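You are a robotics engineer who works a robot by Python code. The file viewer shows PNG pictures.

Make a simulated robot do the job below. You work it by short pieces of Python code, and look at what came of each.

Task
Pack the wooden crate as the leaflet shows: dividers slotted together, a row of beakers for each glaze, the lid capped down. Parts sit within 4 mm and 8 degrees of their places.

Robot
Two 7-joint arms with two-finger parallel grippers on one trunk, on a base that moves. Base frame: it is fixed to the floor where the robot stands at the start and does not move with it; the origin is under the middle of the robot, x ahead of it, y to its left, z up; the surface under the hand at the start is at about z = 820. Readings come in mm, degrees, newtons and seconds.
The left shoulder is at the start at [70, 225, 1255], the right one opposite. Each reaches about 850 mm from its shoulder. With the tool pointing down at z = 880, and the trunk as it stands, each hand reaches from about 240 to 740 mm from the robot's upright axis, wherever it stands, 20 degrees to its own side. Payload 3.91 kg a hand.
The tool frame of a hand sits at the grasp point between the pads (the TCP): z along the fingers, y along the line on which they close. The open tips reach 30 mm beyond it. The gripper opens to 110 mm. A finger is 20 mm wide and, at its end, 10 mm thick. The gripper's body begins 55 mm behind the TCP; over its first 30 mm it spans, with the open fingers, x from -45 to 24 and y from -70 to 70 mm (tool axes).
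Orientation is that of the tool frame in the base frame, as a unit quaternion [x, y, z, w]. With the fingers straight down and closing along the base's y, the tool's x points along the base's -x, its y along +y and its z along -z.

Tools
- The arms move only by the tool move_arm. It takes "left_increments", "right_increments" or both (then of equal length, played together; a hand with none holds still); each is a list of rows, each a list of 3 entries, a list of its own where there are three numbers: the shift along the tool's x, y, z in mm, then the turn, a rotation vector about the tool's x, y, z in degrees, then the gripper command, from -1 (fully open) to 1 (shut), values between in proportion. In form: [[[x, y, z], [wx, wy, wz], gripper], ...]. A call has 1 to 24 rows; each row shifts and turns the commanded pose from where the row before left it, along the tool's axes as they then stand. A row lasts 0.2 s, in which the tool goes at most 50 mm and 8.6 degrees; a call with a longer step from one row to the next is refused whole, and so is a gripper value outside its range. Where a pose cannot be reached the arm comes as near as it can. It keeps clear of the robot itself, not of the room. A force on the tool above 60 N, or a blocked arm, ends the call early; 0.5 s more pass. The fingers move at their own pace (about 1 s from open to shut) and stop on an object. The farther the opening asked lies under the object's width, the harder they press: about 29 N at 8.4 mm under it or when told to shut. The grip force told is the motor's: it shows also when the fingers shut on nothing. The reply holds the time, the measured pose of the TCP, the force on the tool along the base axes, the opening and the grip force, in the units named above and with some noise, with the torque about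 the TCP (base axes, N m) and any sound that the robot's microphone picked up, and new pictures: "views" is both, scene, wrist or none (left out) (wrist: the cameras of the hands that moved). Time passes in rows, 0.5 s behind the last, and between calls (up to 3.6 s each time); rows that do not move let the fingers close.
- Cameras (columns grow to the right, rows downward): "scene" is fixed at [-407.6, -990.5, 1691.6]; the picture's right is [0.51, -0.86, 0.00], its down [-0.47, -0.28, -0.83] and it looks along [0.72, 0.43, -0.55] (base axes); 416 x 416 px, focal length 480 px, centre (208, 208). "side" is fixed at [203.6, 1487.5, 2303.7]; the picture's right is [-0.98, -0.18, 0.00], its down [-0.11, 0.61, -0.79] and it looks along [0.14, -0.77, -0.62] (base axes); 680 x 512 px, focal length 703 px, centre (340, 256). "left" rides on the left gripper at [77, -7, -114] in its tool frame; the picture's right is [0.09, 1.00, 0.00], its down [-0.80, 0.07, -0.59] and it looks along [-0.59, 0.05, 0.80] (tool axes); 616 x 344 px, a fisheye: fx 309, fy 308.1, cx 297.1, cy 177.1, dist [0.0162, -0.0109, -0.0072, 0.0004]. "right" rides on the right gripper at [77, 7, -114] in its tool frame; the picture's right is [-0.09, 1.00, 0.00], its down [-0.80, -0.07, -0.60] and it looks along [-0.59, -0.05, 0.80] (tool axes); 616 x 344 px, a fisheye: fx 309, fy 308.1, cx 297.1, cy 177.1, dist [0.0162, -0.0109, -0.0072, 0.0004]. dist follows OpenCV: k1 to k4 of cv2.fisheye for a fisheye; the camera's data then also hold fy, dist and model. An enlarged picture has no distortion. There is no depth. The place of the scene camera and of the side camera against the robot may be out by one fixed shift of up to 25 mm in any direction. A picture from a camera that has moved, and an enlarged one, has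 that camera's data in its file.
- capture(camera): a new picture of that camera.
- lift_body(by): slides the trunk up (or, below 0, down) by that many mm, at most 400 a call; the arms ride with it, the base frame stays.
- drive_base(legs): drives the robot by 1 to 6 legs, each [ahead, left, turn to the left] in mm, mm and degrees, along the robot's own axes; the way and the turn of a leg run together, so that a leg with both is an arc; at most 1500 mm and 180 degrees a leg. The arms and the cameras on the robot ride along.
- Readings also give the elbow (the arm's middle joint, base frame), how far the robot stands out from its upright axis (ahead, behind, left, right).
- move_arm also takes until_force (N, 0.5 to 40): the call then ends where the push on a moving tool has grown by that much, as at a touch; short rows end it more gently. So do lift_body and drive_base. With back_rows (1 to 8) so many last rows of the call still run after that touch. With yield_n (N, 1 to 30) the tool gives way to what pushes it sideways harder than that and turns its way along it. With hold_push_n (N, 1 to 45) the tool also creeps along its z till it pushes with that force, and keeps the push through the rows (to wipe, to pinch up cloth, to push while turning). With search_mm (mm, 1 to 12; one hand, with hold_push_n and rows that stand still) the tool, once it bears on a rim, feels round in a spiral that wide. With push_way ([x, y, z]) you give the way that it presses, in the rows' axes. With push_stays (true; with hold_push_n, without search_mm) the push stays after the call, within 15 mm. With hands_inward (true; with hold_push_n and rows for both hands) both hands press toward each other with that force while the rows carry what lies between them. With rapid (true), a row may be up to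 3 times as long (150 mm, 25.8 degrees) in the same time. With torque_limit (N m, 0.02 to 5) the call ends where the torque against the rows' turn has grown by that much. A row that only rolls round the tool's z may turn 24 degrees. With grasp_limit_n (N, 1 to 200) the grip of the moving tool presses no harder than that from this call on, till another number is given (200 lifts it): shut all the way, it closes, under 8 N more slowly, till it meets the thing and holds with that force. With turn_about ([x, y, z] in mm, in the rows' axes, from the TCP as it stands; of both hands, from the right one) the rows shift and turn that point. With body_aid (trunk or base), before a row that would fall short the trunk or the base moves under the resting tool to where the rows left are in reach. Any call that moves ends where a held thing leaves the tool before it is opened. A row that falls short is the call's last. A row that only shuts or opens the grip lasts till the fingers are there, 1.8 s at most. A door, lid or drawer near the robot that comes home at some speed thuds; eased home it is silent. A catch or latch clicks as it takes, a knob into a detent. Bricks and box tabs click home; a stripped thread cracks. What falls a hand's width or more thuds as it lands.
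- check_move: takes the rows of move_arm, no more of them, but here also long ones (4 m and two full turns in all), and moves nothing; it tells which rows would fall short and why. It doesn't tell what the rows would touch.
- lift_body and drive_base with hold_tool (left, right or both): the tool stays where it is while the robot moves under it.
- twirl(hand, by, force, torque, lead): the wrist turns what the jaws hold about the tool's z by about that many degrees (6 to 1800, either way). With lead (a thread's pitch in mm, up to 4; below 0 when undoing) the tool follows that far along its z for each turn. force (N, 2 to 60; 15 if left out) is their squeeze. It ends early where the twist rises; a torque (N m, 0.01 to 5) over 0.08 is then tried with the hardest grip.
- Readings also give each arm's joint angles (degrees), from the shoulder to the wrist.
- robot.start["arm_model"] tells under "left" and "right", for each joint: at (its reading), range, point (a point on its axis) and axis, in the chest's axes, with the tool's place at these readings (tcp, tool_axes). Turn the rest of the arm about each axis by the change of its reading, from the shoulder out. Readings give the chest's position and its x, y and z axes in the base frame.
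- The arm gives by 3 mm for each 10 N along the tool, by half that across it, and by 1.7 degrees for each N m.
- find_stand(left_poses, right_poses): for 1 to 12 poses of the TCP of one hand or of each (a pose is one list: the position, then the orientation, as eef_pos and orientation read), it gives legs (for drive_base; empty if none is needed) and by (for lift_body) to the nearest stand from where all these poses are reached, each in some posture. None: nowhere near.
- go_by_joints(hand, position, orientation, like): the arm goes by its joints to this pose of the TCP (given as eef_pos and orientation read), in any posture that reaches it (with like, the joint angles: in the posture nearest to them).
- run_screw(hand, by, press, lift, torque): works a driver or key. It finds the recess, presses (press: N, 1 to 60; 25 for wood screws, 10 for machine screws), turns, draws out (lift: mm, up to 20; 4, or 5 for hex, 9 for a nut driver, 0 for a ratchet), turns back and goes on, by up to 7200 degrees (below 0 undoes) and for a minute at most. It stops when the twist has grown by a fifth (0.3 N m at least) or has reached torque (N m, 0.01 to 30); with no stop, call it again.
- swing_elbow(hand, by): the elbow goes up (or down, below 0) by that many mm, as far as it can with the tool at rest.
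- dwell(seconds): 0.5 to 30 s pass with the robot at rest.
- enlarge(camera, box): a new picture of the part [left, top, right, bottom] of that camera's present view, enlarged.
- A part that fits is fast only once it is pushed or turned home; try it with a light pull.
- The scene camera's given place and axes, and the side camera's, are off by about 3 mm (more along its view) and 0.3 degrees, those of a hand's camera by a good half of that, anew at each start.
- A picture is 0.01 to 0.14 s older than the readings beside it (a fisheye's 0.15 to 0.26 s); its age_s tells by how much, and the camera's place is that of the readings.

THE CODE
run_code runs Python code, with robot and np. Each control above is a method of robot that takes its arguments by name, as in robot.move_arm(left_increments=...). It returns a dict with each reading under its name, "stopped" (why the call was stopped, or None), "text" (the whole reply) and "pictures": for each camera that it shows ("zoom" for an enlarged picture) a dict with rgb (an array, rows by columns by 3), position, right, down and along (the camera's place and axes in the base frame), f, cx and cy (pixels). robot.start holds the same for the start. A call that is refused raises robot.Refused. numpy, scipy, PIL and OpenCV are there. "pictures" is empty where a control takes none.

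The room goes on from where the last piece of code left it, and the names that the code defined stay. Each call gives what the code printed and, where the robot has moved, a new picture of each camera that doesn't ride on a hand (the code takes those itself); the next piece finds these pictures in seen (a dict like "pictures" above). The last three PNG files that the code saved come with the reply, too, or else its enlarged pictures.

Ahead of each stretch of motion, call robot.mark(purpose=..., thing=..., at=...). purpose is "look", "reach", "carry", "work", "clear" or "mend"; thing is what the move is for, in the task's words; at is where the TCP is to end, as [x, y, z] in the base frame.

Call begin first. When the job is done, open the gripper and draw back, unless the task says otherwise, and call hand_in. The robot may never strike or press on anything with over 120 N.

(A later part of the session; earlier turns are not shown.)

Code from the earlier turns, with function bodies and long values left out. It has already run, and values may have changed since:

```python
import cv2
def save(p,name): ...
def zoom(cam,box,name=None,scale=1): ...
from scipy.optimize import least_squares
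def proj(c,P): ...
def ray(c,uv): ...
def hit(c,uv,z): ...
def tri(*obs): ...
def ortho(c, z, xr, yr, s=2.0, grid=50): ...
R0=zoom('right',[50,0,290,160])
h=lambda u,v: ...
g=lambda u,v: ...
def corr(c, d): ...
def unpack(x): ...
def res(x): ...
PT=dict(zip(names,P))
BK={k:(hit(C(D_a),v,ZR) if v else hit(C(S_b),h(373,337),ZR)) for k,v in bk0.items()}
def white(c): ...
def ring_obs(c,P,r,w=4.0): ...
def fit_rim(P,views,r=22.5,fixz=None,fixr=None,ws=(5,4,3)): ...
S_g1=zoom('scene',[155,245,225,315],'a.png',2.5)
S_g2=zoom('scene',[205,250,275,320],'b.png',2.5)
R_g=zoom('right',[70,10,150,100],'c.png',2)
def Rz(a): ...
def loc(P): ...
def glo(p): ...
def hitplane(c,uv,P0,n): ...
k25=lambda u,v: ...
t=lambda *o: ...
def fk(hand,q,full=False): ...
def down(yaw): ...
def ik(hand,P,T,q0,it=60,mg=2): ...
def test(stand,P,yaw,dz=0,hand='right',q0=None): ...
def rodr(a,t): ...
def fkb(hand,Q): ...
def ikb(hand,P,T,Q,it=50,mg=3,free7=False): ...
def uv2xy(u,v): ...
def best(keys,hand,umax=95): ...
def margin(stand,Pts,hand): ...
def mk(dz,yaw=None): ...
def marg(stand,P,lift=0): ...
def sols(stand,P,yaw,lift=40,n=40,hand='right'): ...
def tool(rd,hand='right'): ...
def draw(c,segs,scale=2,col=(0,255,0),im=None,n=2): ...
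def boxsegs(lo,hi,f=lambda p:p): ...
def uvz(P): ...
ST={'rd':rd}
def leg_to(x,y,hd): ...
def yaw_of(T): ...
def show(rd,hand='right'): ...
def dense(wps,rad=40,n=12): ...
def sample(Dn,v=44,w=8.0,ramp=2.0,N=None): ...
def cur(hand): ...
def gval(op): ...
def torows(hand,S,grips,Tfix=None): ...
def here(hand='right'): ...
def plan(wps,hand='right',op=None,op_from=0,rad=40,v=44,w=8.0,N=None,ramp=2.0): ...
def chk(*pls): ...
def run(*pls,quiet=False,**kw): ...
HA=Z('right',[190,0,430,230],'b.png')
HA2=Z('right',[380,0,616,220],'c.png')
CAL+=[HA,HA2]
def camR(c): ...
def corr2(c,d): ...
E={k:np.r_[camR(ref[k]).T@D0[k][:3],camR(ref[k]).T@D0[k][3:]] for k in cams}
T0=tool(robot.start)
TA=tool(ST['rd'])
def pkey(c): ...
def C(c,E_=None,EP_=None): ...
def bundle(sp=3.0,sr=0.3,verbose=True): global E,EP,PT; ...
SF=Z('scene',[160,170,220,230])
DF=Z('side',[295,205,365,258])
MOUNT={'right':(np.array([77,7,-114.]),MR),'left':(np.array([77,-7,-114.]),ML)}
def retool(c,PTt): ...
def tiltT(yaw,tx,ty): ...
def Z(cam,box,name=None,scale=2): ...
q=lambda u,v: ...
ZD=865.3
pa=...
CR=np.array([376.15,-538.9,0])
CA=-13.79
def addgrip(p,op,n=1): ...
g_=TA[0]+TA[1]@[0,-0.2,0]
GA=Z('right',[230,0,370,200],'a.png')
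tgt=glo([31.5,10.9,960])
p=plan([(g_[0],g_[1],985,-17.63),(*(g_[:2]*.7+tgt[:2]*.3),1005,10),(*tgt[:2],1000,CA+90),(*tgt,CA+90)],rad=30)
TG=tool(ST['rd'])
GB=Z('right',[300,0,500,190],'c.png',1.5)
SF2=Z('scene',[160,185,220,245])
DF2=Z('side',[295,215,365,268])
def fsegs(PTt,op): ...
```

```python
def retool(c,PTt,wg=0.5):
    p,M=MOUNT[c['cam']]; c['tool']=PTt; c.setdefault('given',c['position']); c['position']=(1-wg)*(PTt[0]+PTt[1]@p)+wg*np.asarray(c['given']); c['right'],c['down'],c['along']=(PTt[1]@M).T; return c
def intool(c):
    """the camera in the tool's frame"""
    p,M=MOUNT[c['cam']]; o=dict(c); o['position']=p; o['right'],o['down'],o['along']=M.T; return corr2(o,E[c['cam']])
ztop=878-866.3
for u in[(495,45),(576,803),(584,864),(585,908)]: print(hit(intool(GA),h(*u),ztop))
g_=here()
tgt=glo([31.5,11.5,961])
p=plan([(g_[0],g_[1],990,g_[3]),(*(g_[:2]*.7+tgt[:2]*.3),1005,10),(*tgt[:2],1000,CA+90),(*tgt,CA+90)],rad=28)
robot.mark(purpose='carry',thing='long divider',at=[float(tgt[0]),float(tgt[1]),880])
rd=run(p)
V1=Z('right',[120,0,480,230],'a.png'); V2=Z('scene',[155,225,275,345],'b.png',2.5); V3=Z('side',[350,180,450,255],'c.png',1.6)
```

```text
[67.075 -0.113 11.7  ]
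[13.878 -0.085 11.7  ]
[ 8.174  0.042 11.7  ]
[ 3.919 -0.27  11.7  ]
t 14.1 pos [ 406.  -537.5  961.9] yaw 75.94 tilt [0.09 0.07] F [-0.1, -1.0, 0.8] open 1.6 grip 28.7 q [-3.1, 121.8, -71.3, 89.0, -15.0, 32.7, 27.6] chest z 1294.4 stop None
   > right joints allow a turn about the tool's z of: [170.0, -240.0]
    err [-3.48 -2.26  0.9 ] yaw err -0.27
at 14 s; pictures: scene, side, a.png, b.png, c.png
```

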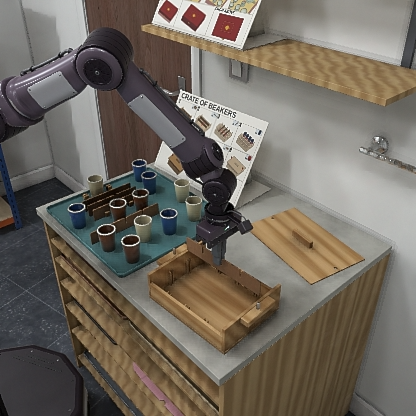

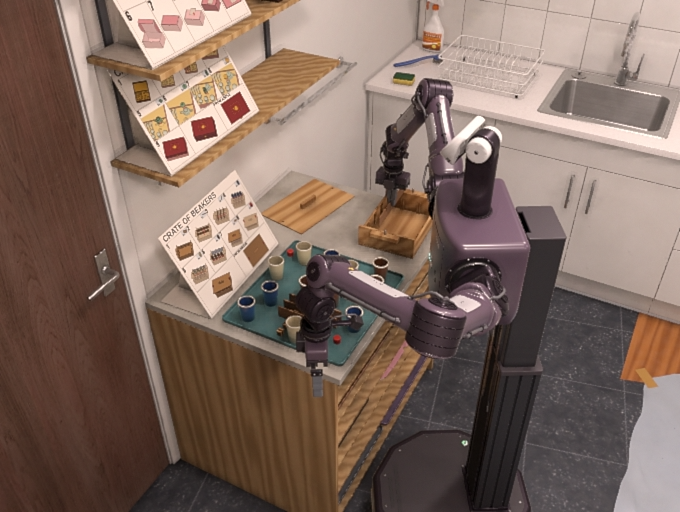

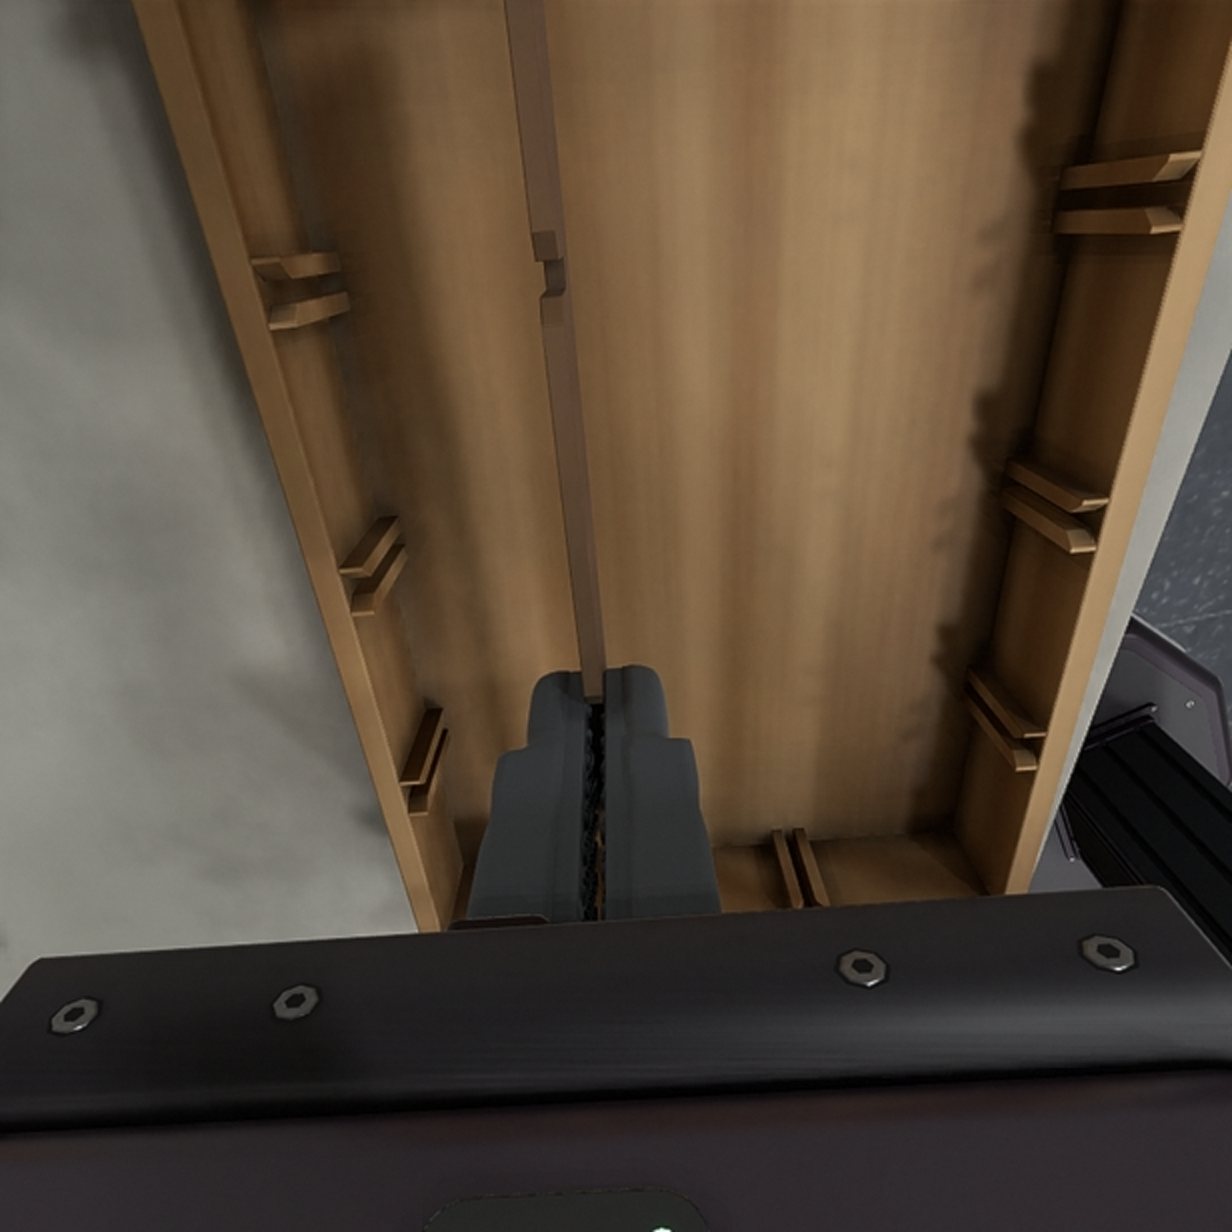

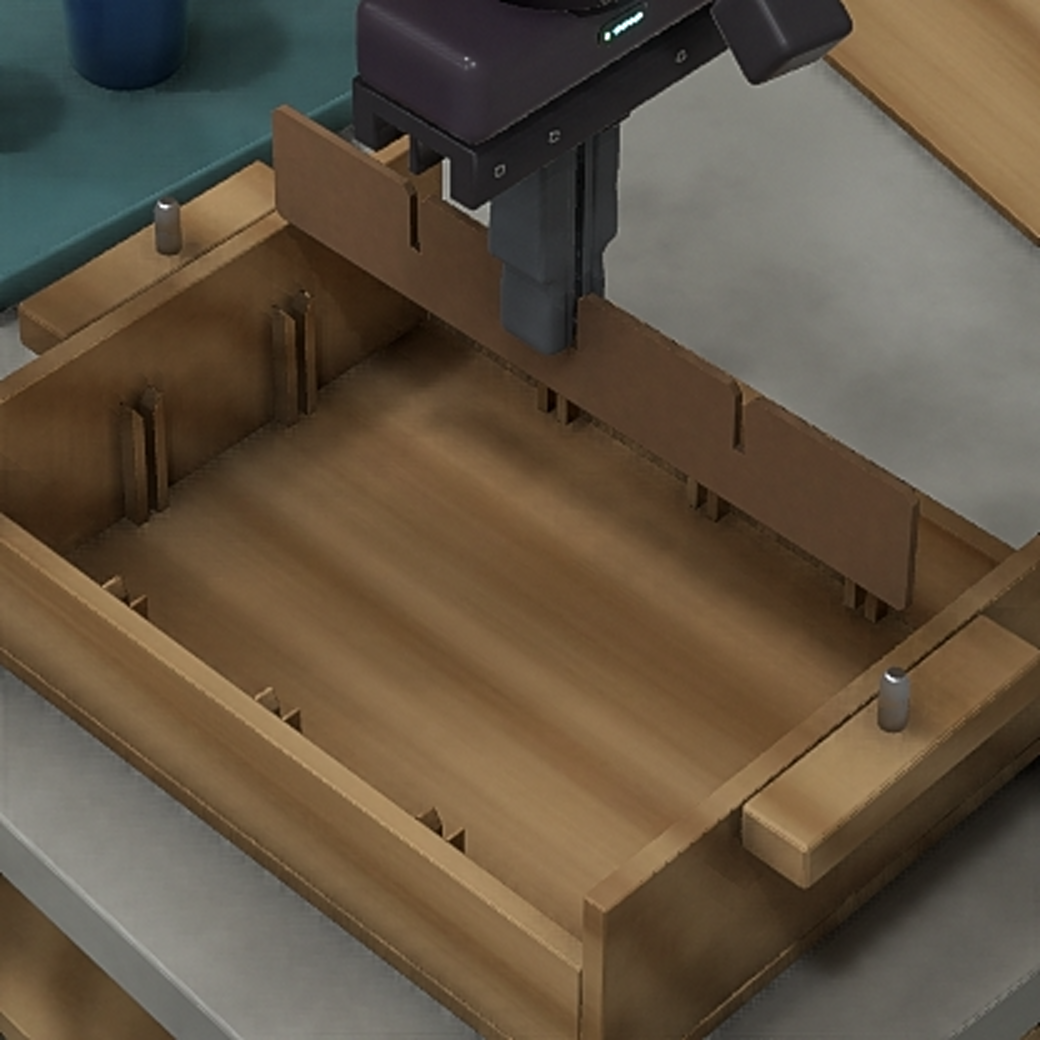

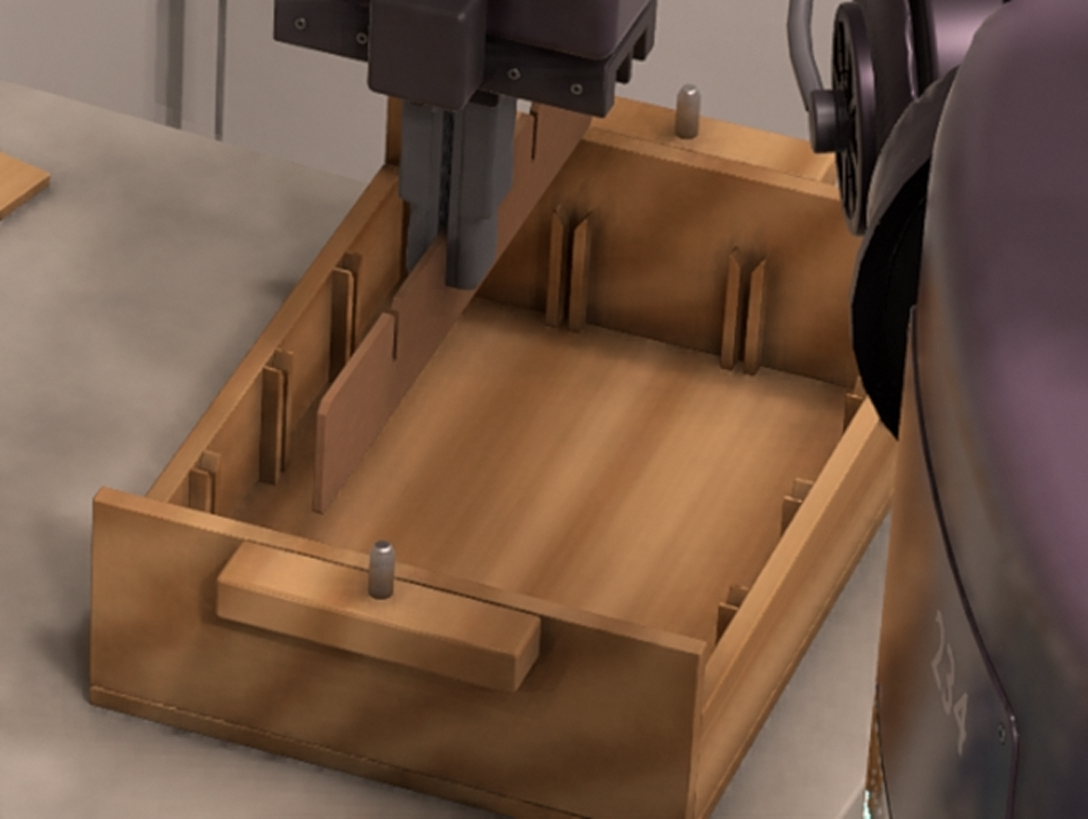

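```python
GEO=dict(hx=92.5,hy=124,t=8,zf=826.,zs=872.,ze=901.,rw=4.,gap=4.8,rd=5.,pitch=63.)
def crate_boxes(G,hand=True):
    hx,hy,t,zf,zs,ze,rw,gp,rd_,pt=[G[k] for k in('hx','hy','t','zf','zs','ze','rw','gap','rd','pitch')]
    B=[((-hx-t,-hy-t,zf-6),(hx+t,hy+t,zf))]
    for s in(1,-1):
        B.append(((min(s*hx,s*(hx+t)),-hy,zf),(max(s*hx,s*(hx+t)),hy,zs)))
        B.append(((-hx-t,min(s*hy,s*(hy+t)),zf),(hx+t,max(s*hy,s*(hy+t)),ze)))
    for s in(1,-1):
        for c0 in(-pt,0,pt):
            for e in(1,-1):
                y=sorted([c0+e*gp/2,c0+e*(gp/2+rw)]); x=sorted([s*hx,s*(hx-rd_)]); B.append(((x[0],y[0],zf),(x[1],y[1],zs-7)))
        for c0 in(-pt/2,pt/2):
            for e in(1,-1):
                x=sorted([c0+e*gp/2,c0+e*(gp/2+rw)]); y=sorted([s*hy,s*(hy-rd_)]); B.append(((x[0],y[0],zf),(x[1],y[1],zs-7)))
    return [(np.array(a,float),np.array(b,float)) for a,b in B]
def crate_edges(G):
    B=crate_boxes(G); Ee=[]
    for i,(lo,hi) in enumerate(B):
        for a,b in boxsegs(lo,hi):
            vert=abs(a[2]-b[2])>1
            if i==0 and (vert or a[2]<hi[2]-1): continue
            if i>=5 and not vert and a[2]>lo[2]+1: continue
            if i in(1,3) and a[0]!=b[0]: continue
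            Ee.append((a,b))
    return Ee
def hidden(cpos,P,boxes,eps=0.35):
    hid=np.zeros(len(P),bool); d=P-cpos; L=np.linalg.norm(d,axis=1); d=d/L[:,None]; d=np.where(np.abs(d)<1e-9,1e-9,d)
    for lo,hi in boxes:
        t1=(lo+.05-cpos)/d; t2=(hi-.05-cpos)/d; tn=np.minimum(t1,t2).max(1); tf=np.maximum(t1,t2).min(1)
        hid|=(tn<tf)&(tn<L-eps)&(tf>0)
    return hid
def grip_boxes(op):
    return [(np.array(a,float),np.array(b,float)) for a,b in[((-12,op/2-1,-55),(12,op/2+19,32)),((-12,-op/2-19,-55),(12,-op/2+1,32)),((-30,-74,-100),(27,74,-41)),((-50,-45,-330),(45,45,-75))]]
def grad(c):
    if 'gr' not in c:
        im=cv2.GaussianBlur(np.log(c['rgb'].astype(np.float32)+20),(0,0),0.8); c['gr']=(cv2.Sobel(im,cv2.CV_32F,1,0)/8,cv2.Sobel(im,cv2.CV_32F,0,1)/8)
    return c['gr']
def gsample(c,uv,n):
    gx,gy=grad(c); sh=uv.shape[:-1]; U=uv.reshape(-1,2).astype(np.float32); m=len(U); pad=(-m)%1000
    U=np.r_[U,np.zeros((pad,2),np.float32)].reshape(-1,1000,2)
    a=cv2.remap(gx,U[...,0],U[...,1],cv2.INTER_LINEAR).reshape(-1,3)[:m].reshape(*sh,3); b=cv2.remap(gy,U[...,0],U[...,1],cv2.INTER_LINEAR).reshape(-1,3)[:m].reshape(*sh,3)
    return np.linalg.norm(a*n[...,:1]+b*n[...,1:],axis=-1)
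def xf(pose,p): return p@Rz(pose[3]).T+pose[:3]
def ixf(pose,P): return (P-pose[:3])@Rz(pose[3])
def visible_samples(k,edges,boxes,pose,occ=(),step=2.5):
    idx=[];ts=[]
    for i,(a,b) in enumerate(edges):
        n=max(1,int(np.linalg.norm(b-a)/step)); idx+=[i]*n; ts+=list((np.arange(n)+.5)/n)
    idx=np.array(idx);ts=np.array(ts); EA=np.array(edges); p=EA[idx,0]+(EA[idx,1]-EA[idx,0])*ts[:,None]; P=xf(pose,p)
    ok=~hidden(ixf(pose,k['position']),p,boxes)
    for (Po,To),bx in occ: ok&=~hidden((k['position']-Po)@To,(P-Po)@To,bx)
    uv=proj(k,P); H,W=k['rgb'].shape[:2]; ok&=((P-k['position'])@k['along']>10)&(uv[:,0]>6)&(uv[:,1]>6)&(uv[:,0]<W-6)&(uv[:,1]<H-6)
    return idx[ok],ts[ok]
def pts_n(k,edges,idx,ts,pose):
    EA=np.array(edges); d=EA[idx,1]-EA[idx,0]; p=EA[idx,0]+d*ts[:,None]; P=xf(pose,p); uv=proj(k,P)
    t=proj(k,xf(pose,p+d/np.linalg.norm(d,axis=1)[:,None]))-uv; t/=np.linalg.norm(t,axis=1)[:,None]+1e-9
    return P,uv,np.c_[-t[:,1],t[:,0]]
def match(c,k,edges,idx,ts,pose,wmm):
    P,uv,n=pts_n(k,edges,idx,ts,pose); sc=k['f']/((P-k['position'])@k['along']); w=np.maximum(wmm*sc,1.5)
    ds=np.linspace(-1,1,31)[None]*w[:,None]; gv=gsample(c,uv[:,None]+ds[...,None]*n[:,None],n[:,None])
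    j=(gv*np.exp(-(np.linspace(-1,1,31))**2*.7)).argmax(1); r=np.arange(len(j))
    for it in range(4): # climb to the true peak
        jl=np.clip(j-1,0,30); jr=np.clip(j+1,0,30); j=np.where(gv[r,jl]>gv[r,j],jl,np.where(gv[r,jr]>gv[r,j],jr,j))
    ok=(j>0)&(j<30)&(gv[r,j]>0.025); j=np.clip(j,1,29); a,b,c_=gv[r,j-1],gv[r,j],gv[r,j+1]
    d=ds[r,j]+(a-c_)/(2*np.minimum(a-2*b+c_,-1e-9))*w/15*ok
    return idx[ok],ts[ok],(uv+d[:,None]*n)[ok],n[ok],np.sqrt(np.minimum(b,0.1)/0.1)[ok]
def coarse(c,k,edges,idx,ts,pose,rng=4,st=0.7,zs=(-1.5,0,1.5)):
    P,uv,n=pts_n(k,edges,idx,ts,pose); P=P[::2];n=n[::2]
    O=np.array([(x,y,z) for x in np.arange(-rng,rng+.01,st) for y in np.arange(-rng,rng+.01,st) for z in zs])
    s=np.sqrt(np.minimum(gsample(c,proj(k,P[None]+O[:,None]),n[None]),0.15)).mean(1); return pose+np.r_[O[s.argmax()],0]
def fitpose(views,edges,boxes,pose,occ=(),rng=4,sig=(9,9,2,1),ws=(1.5,1,0.8)):
    pose=np.array(pose,float); p0=pose.copy(); ks=[C(c) for c in views]
    vs=[visible_samples(k,edges,boxes,pose,occ) for k in ks]
    if rng: pose=coarse(views[0],ks[0],edges,*vs[0],pose,rng)
    for w in ws:
        ms=[match(c,k,edges,*v,pose,w) for c,k,v in zip(views,ks,vs)]
        def f(x): return np.concatenate([((pts_n(k,edges,m[0],m[1],x)[1]-m[2])*m[3]).sum(1)*m[4] for k,m in zip(ks,ms)]+[(x-p0)/sig])
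        s=least_squares(f,pose,loss='cauchy',f_scale=0.6); pose=s.x
    return pose,sum(len(m[0]) for m in ms),round(float(np.median(np.abs(s.fun))),2)
def overlay(c,edges,boxes,pose,occ=(),scale=2,im=None,col=(0,255,0)):
    k=C(c); idx,ts=visible_samples(k,edges,boxes,pose,occ,2.5); uv=pts_n(k,edges,idx,ts,pose)[1]
    if im is None: im=cv2.resize(c['rgb'],None,fx=scale,fy=scale,interpolation=cv2.INTER_CUBIC)
    for u in (uv+.5)*scale-.5: cv2.circle(im,(int(u[0]*16),int(u[1]*16)),14,col,-1,cv2.LINE_AA,4)
    return im
TV=tool(ST['rd']); divbox=[(np.array([-113,-2.5,11]),np.array([136,2.5,56.]))]
occV=[(TV,grip_boxes(2)+divbox)]
CP=np.r_[CR,CA]
allv=[(V1,occV),(V2,occV),(V3,occV),(R0,[(T0,grip_boxes(110))]),(R_g,[]),(S_g1,[]),(S_g2,[])]
poses=[]
for c,oc in allv:
    r_=fitpose([c],crate_edges(GEO),crate_boxes(GEO),CP,oc,sig=(3,3,1,.5)); poses.append(r_[0]); print(c['cam'],r_)
keys=list(GEO)
for w in (2,1.2,0.9):
    ed=crate_edges(GEO); bx=crate_boxes(GEO)
    ms=[match(c,C(c),ed,*visible_samples(C(c),ed,bx,p_,oc),p_,w) for (c,oc),p_ in zip(allv,poses)]; ks=[C(c) for c,oc in allv]
    def f(x):
        ed=crate_edges(dict(zip(keys,x[:10]))); ps=x[14:].reshape(-1,4)+x[10:14]
        return np.concatenate([((pts_n(k,ed,m[0],m[1],p_)[1]-m[2])*m[3]).sum(1)*m[4] for k,m,p_ in zip(ks,ms,ps)]+[(x[14:].reshape(-1,4)/[1,1,1,.15]).ravel(),[x[12]*10]])
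    s=least_squares(f,np.r_[[GEO[k] for k in keys],CP,(np.array(poses)-CP).ravel()],loss='cauchy',f_scale=0.7,x_scale='jac',max_nfev=20)
    GEO=dict(zip(keys,s.x[:10])); CP=s.x[10:14]; poses=list(s.x[14:].reshape(-1,4)+CP)
print({k:round(float(v),2) for k,v in GEO.items()},CP); print(np.array(poses))
CE,CB=crate_edges(GEO),crate_boxes(GEO)
save(overlay(V1,CE,CB,poses[0],occV),'a.png'); save(overlay(V2,CE,CB,poses[1],occV,2.5),'b.png')
```

```text
right (array([ 377.244, -539.397,    2.097,  -13.935]), 862, 0.6)
scene (array([ 374.734, -539.977,    1.793,  -13.908]), 1015, 0.37)
side (array([ 375.587, -530.554,    6.263,  -13.88 ]), 1348, 0.49)
right (array([ 375.85 , -538.327,    1.978,  -13.852]), 1789, 0.6)
right (array([ 376.064, -538.446,    1.365,  -13.768]), 440, 0.64)
scene (array([ 374.096, -540.79 ,    2.646,  -13.848]), 605, 0.35)
scene (array([ 373.02 , -540.525,    4.05 ,  -13.76 ]), 609, 0.37)
{'hx': 93.02, 'hy': 124.37, 't': 7.9, 'zf': 827.15, 'zs': 872.8, 'ze': 900.66, 'rw': 4.03, 'gap': 4.12, 'rd': 6.11, 'pitch': 62.88} [ 376.277 -538.986   -0.     -13.854]
[[ 377.112 -539.744    0.196  -13.933]
 [ 375.659 -539.03     0.469  -13.864]
 [ 375.975 -538.864    0.134  -13.857]
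 [ 376.063 -538.809    1.15   -13.839]
 [ 376.276 -539.947   -0.431  -13.762]
 [ 376.419 -538.704   -0.36   -13.896]
 [ 376.718 -538.769   -0.75   -13.818]]
at 14 s; pictures: a.png, b.png
```

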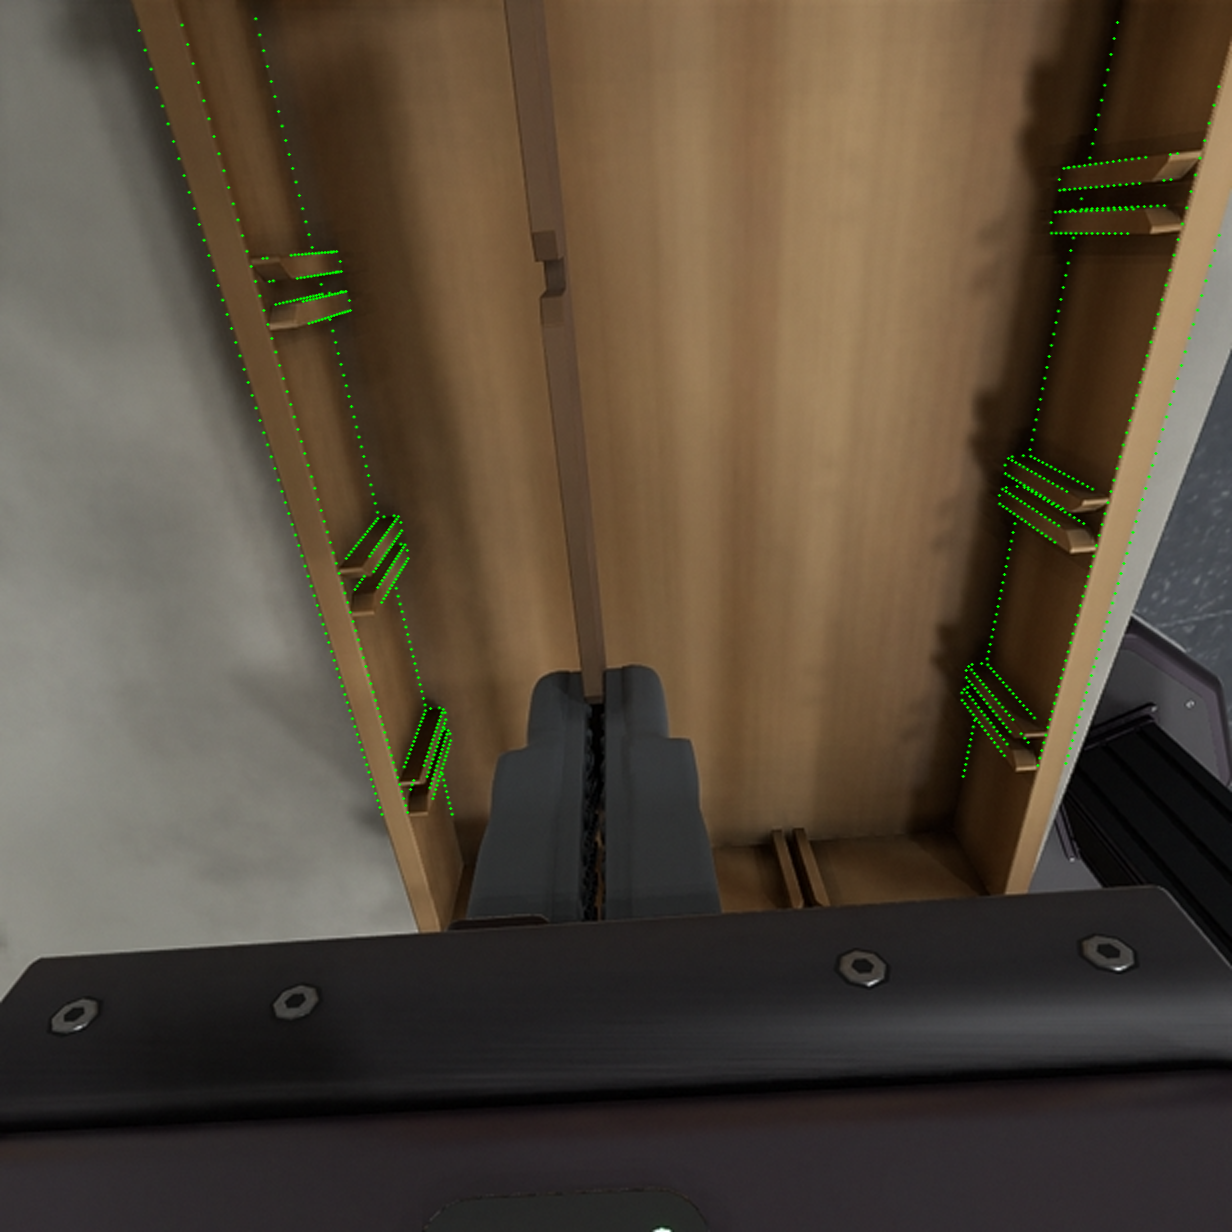

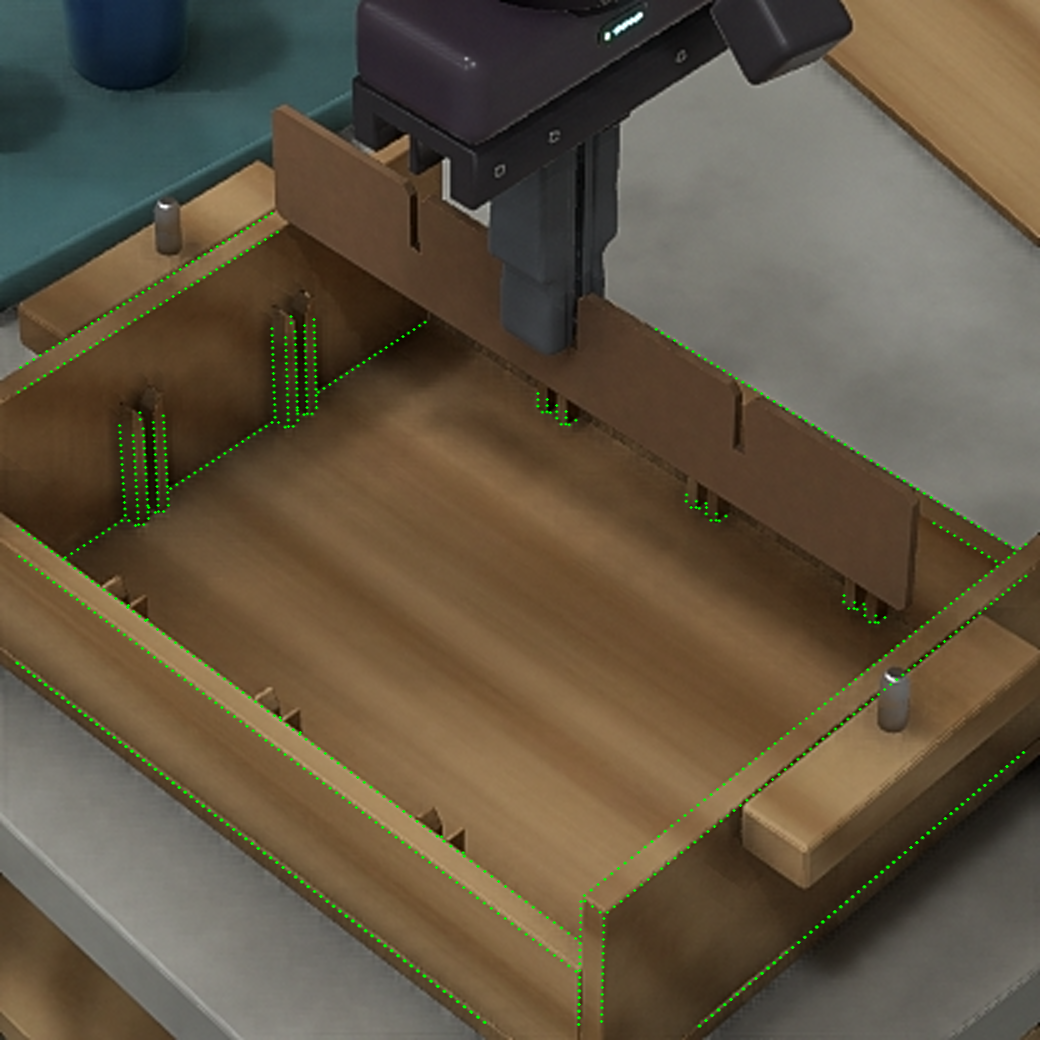

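```python
CR=np.r_[CP[:2],0]; CA=CP[3]
def div_model(L,H=42.5,t=3.4,notches=(-62.9,0,62.9),top=True,nd=21.5,nw=4.2,ch=3):
    # local: y along, x across, z=0 at the top edge
    boxes=[];ed=[]; ys=[-L/2]+[v for c in notches for v in(c-nw/2,c+nw/2)]+[L/2]
    zn=(-nd,0) if top else (-H,-H+nd)
    for i in range(0,len(ys),2): boxes.append((np.array([-t/2,ys[i],-H]),np.array([t/2,ys[i+1],0.])))
    boxes.append((np.array([-t/2,-L/2,-H if top else -H+nd]),np.array([t/2,L/2,-nd if top else 0.])))
    for x in(-t/2,t/2):
        for i in range(0,len(ys),2):
            for z in(0,-H): ed.append((np.array([x,ys[i]+ch,z]),np.array([x,ys[i+1]-ch,z])))
        for y in(ys[0],ys[-1]): ed.append((np.array([x,y,-H+ch]),np.array([x,y,-ch])))
        for y in ys[1:-1]: ed.append((np.array([x,y,zn[0]+(0 if top else ch)]),np.array([x,y,zn[1]-(ch if top else 0)])))
    return ed,boxes
def toolpose_in(c):
    """tool pose that goes with this hand picture's camera pose"""
    return c['position']-c['tool'][1]@MOUNT[c['cam']][0],c['tool'][1]
def rel(pose,P): return ixf(np.array(pose),np.asarray(P))
Pv,Tv=toolpose_in(V1)
print('tcp in crate',rel(poses[0],Pv),'yaw',yaw_of(Tv)-90-poses[0][3],' reading',rel(CP,TV[0]))
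for u in[(524,2),(543,231),(555,326),(592,696)]: print(hit(intool(V1),h(*u),ztop))
for L in (246,247,248):
    ed,bx=div_model(L); p0=np.r_[TV[0]+TV[1]@[10.5,0,11.7],yaw_of(TV[1])-90]
    r_=fitpose([V2,V3],ed,bx,p0,[(TV,grip_boxes(2))],rng=0,ws=(2,1.5,1)); print(L,r_,rel((poses[1]+poses[2])/2,r_[0][:3]))
save(overlay(V2,ed,bx,r_[0],[(TV,grip_boxes(2))],2.5),'a.png'); save(overlay(V3,ed,bx,r_[0],[(TV,grip_boxes(2))],1.6),'b.png')
```

```text
tcp in crate [ 28.355   9.364 961.769] yaw -0.12589827061575853  reading [ 28.503   8.56  961.9  ]
[97.056  0.457 11.7  ]
[77.109 -0.125 11.7  ]
[67.117  0.12  11.7  ]
[13.709 -0.212 11.7  ]
246 (array([ 404.235, -545.715,  951.27 ,  -13.744]), 372, 0.43) [ 29.212   0.237 950.969]
247 (array([ 404.214, -545.562,  951.404,  -13.792]), 380, 0.48) [ 29.155   0.38  951.102]
248 (array([ 404.139, -545.34 ,  951.633,  -13.791]), 378, 0.54) [ 29.029   0.577 951.331]
at 14 s; pictures: a.png, b.png
```

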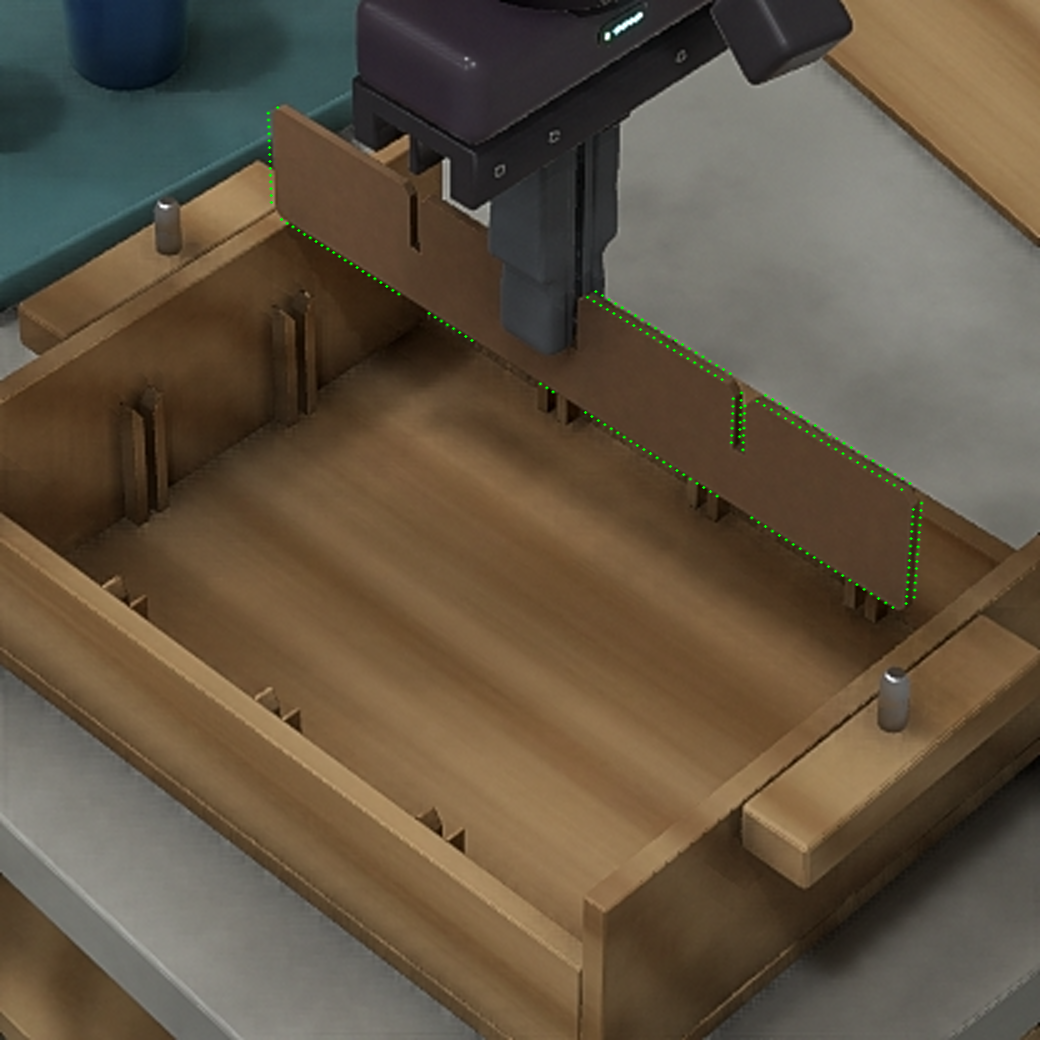

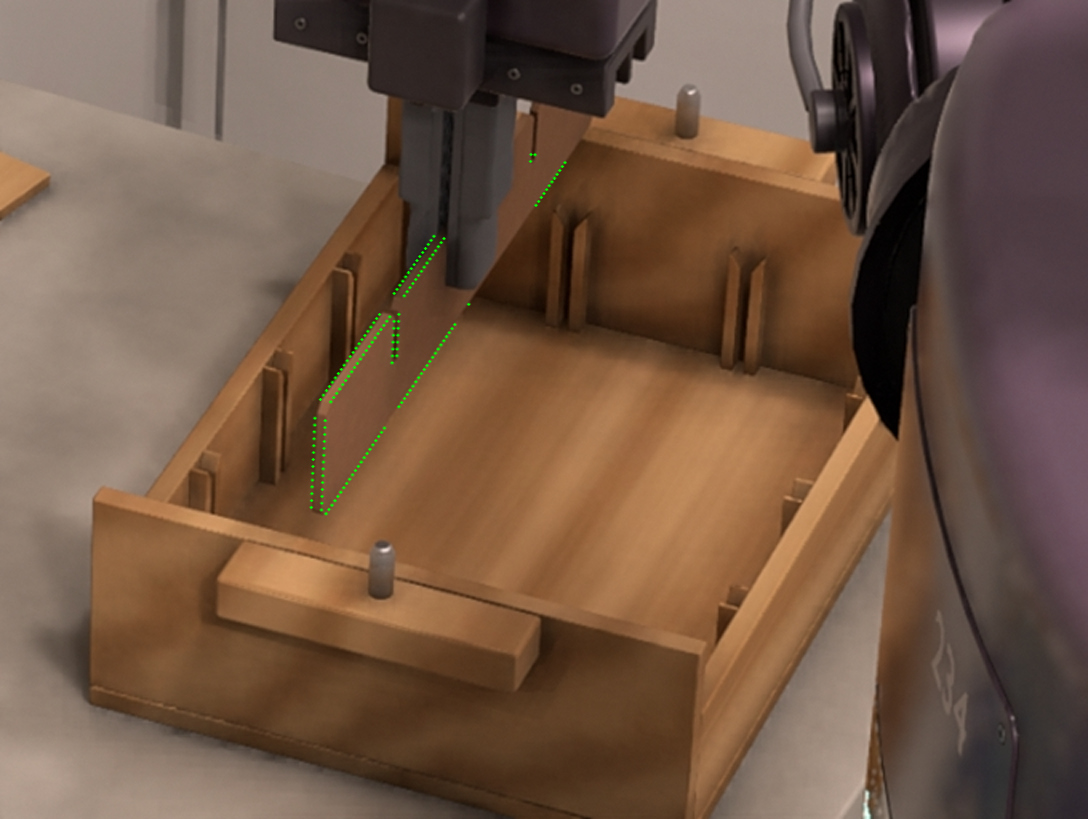

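```python
def shift(dX,dY,dZ,dyaw=0,frm=None):
    s=here() if frm is None else np.array(frm); return np.r_[s[:3]+Rz(CA)@[dX,dY,dZ],s[3]+dyaw]
def grip_boxes(op):
    return [(np.array(a,float),np.array(b,float)) for a,b in[((-12,op/2-1,-55),(12,op/2+19,32)),((-12,-op/2-19,-55),(12,-op/2+1,32)),((-30,-74,-100),(25,74,-53)),((-50,-45,-330),(45,45,-75))]]
def look_crate(extra=(),name=None,box=[120,0,480,230],held=()):
    v=Z('right',box); Tt=v['tool']; oc=[(toolpose_in(v),grip_boxes(ST['rd']['right_opening'])+list(held))]+list(extra)
    r_=fitpose([v],CE,CB,CP,oc,sig=(4,4,2,.5)); P_,T_=toolpose_in(v)
    if name: save(overlay(v,CE,CB,r_[0],oc),name)
    tc=rel(r_[0],P_); dy=(yaw_of(T_)-r_[0][3]+180)%360-180
    print('crate fit',r_,'tcp in crate',tc,'yaw %.2f'%dy,'| by reading',rel(CP,Tt[0])); return tc,dy,v
rd=run(plan([shift(2.7,-0.3,-5,0.1),shift(2.7,-0.3,-31,0.1)],v=14,rad=4))
tc,dy,V4=look_crate(name='a.png',held=divbox)
V5=Z('scene',[165,240,235,310],'b.png',2.5)
```

```text
t 15.9 pos [ 408.3 -539.3  930.1] yaw 75.94 tilt [-0.07  0.09] F [0.2, 0.1, -0.3] open 1.6 grip 28.8 q [-4.6, 116.6, -69.9, 85.8, -15.3, 30.5, 27.0] chest z 1294.4 stop None
   > right joints allow a turn about the tool's z of: [170.0, -240.0]
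    err [-0.25 -0.86 -0.8 ] yaw err -0.10
crate fit (array([ 376.884, -540.327,    1.922,  -13.983]), 803, 0.32) tcp in crate [ 29.988   8.667 928.52 ] yaw 89.92 | by reading [ 31.167   7.363 930.1  ]
at 16 s; pictures: scene, side, a.png, b.png
```

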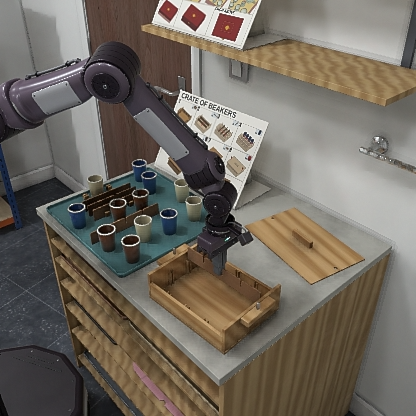

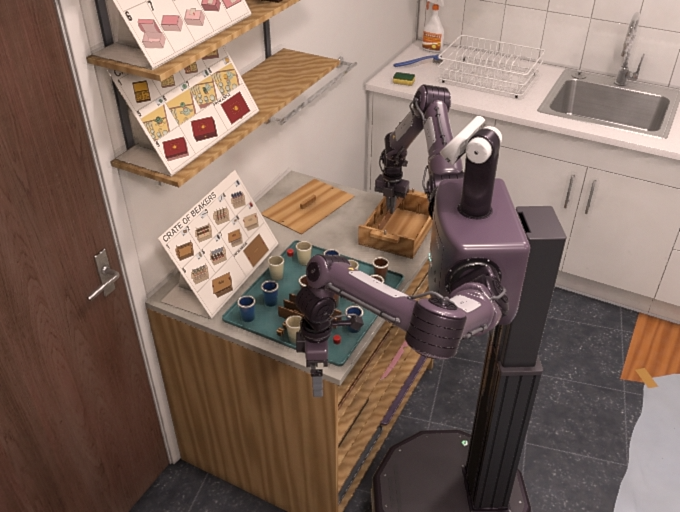

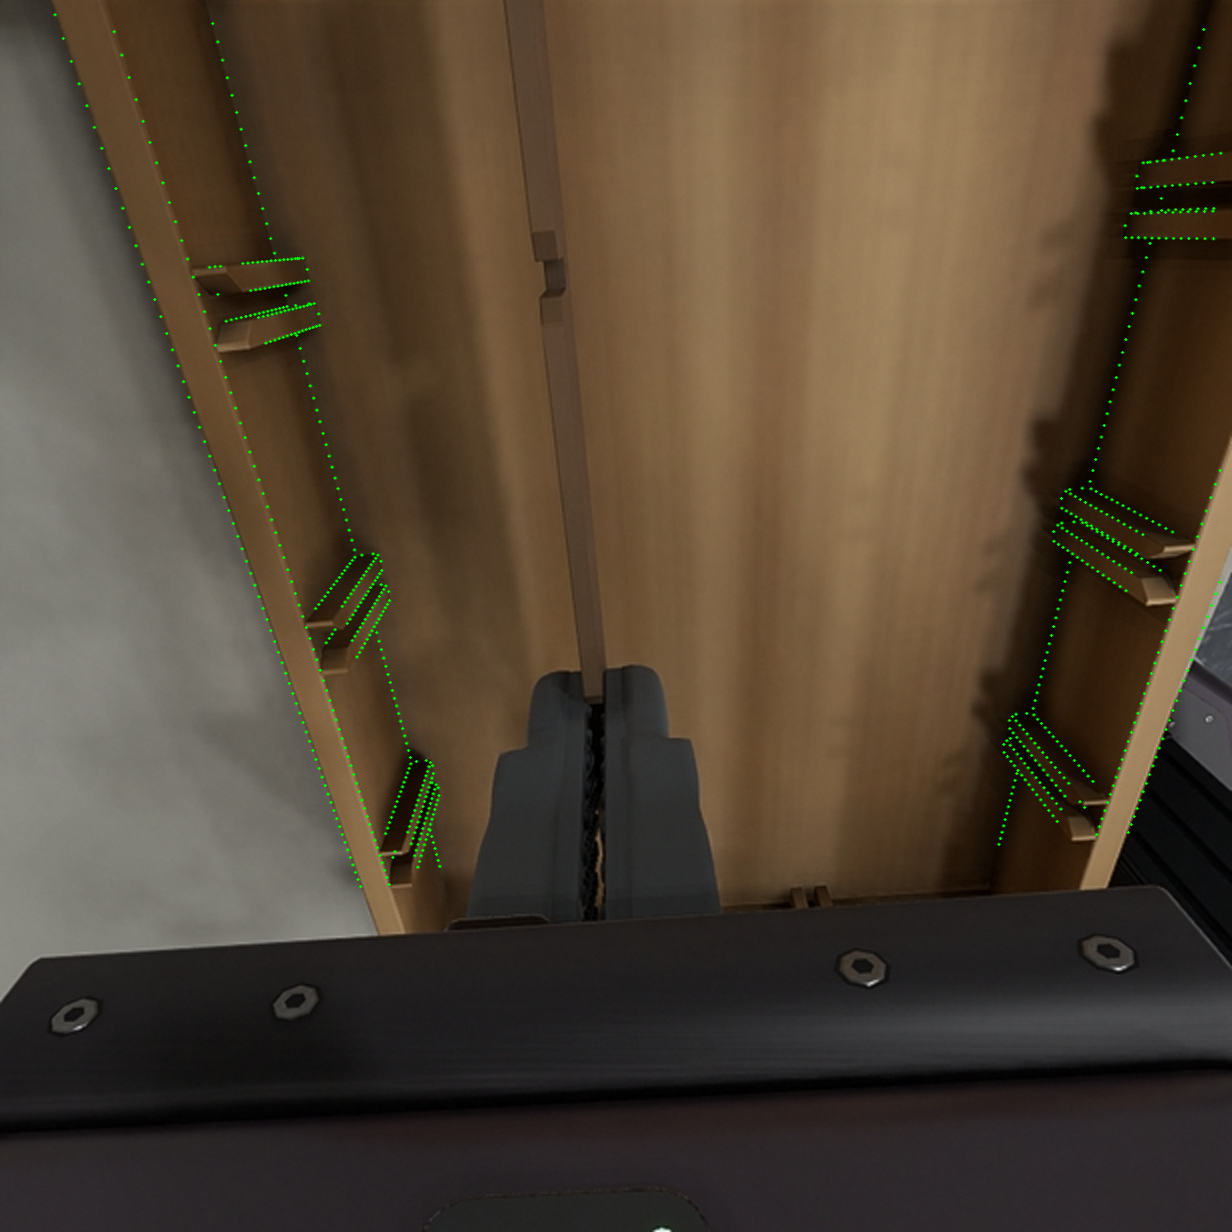

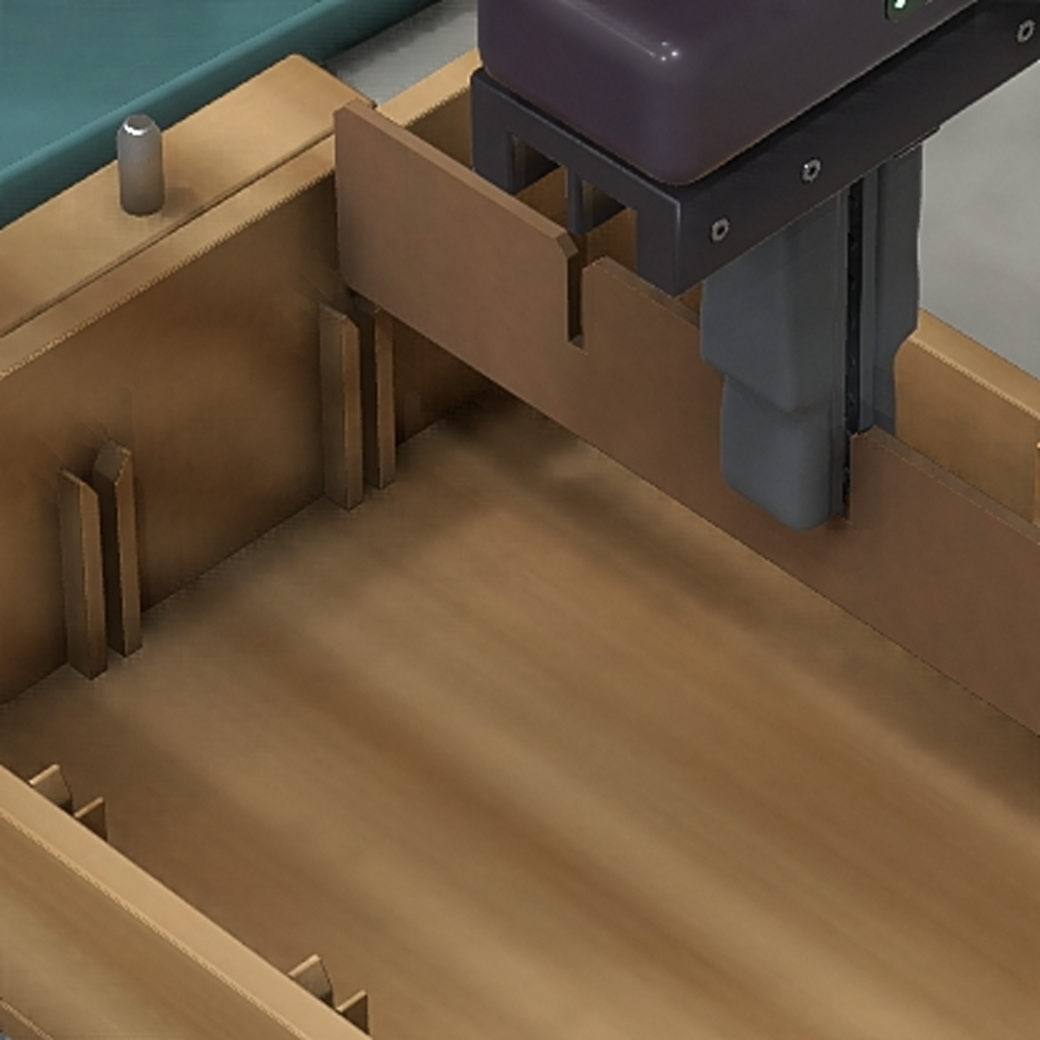

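```python
s0=here()
robot.mark(purpose='carry',thing='long divider',at=[float(s0[0]),float(s0[1]),881])
rd=run(plan([shift(1.1,0.5,-3,0.1),shift(1.1,0.5,878.5-s0[2],0.1)],v=5,rad=2,ramp=1),until_force=6)
tc,dy,V4=look_crate(name='a.png',held=divbox)
V5=Z('scene',[155,225,275,345],'b.png',2.5); V6=Z('side',[350,180,450,255],'c.png',1.6)
```

```text
t 18.7 pos [ 410.  -537.6  880.6] yaw 75.94 tilt [0.09 0.07] F [-0.1, 0.3, 4.8] open 1.6 grip 28.7 q [-7.1, 108.1, -66.7, 80.1, -16.7, 27.4, 25.2] chest z 1295.5 stop None
   > right joints allow a turn about the tool's z of: [160.0, -230.0]
    err [0.51 1.48 2.1 ] yaw err -0.10
crate fit (array([ 376.853, -540.028,    0.428,  -13.974]), 382, 0.3) tcp in crate [ 31.684  10.095 880.387] yaw 89.92 | by reading [ 32.41    9.421 880.6  ]
at 19 s; pictures: scene, side, a.png, b.png, c.png
```

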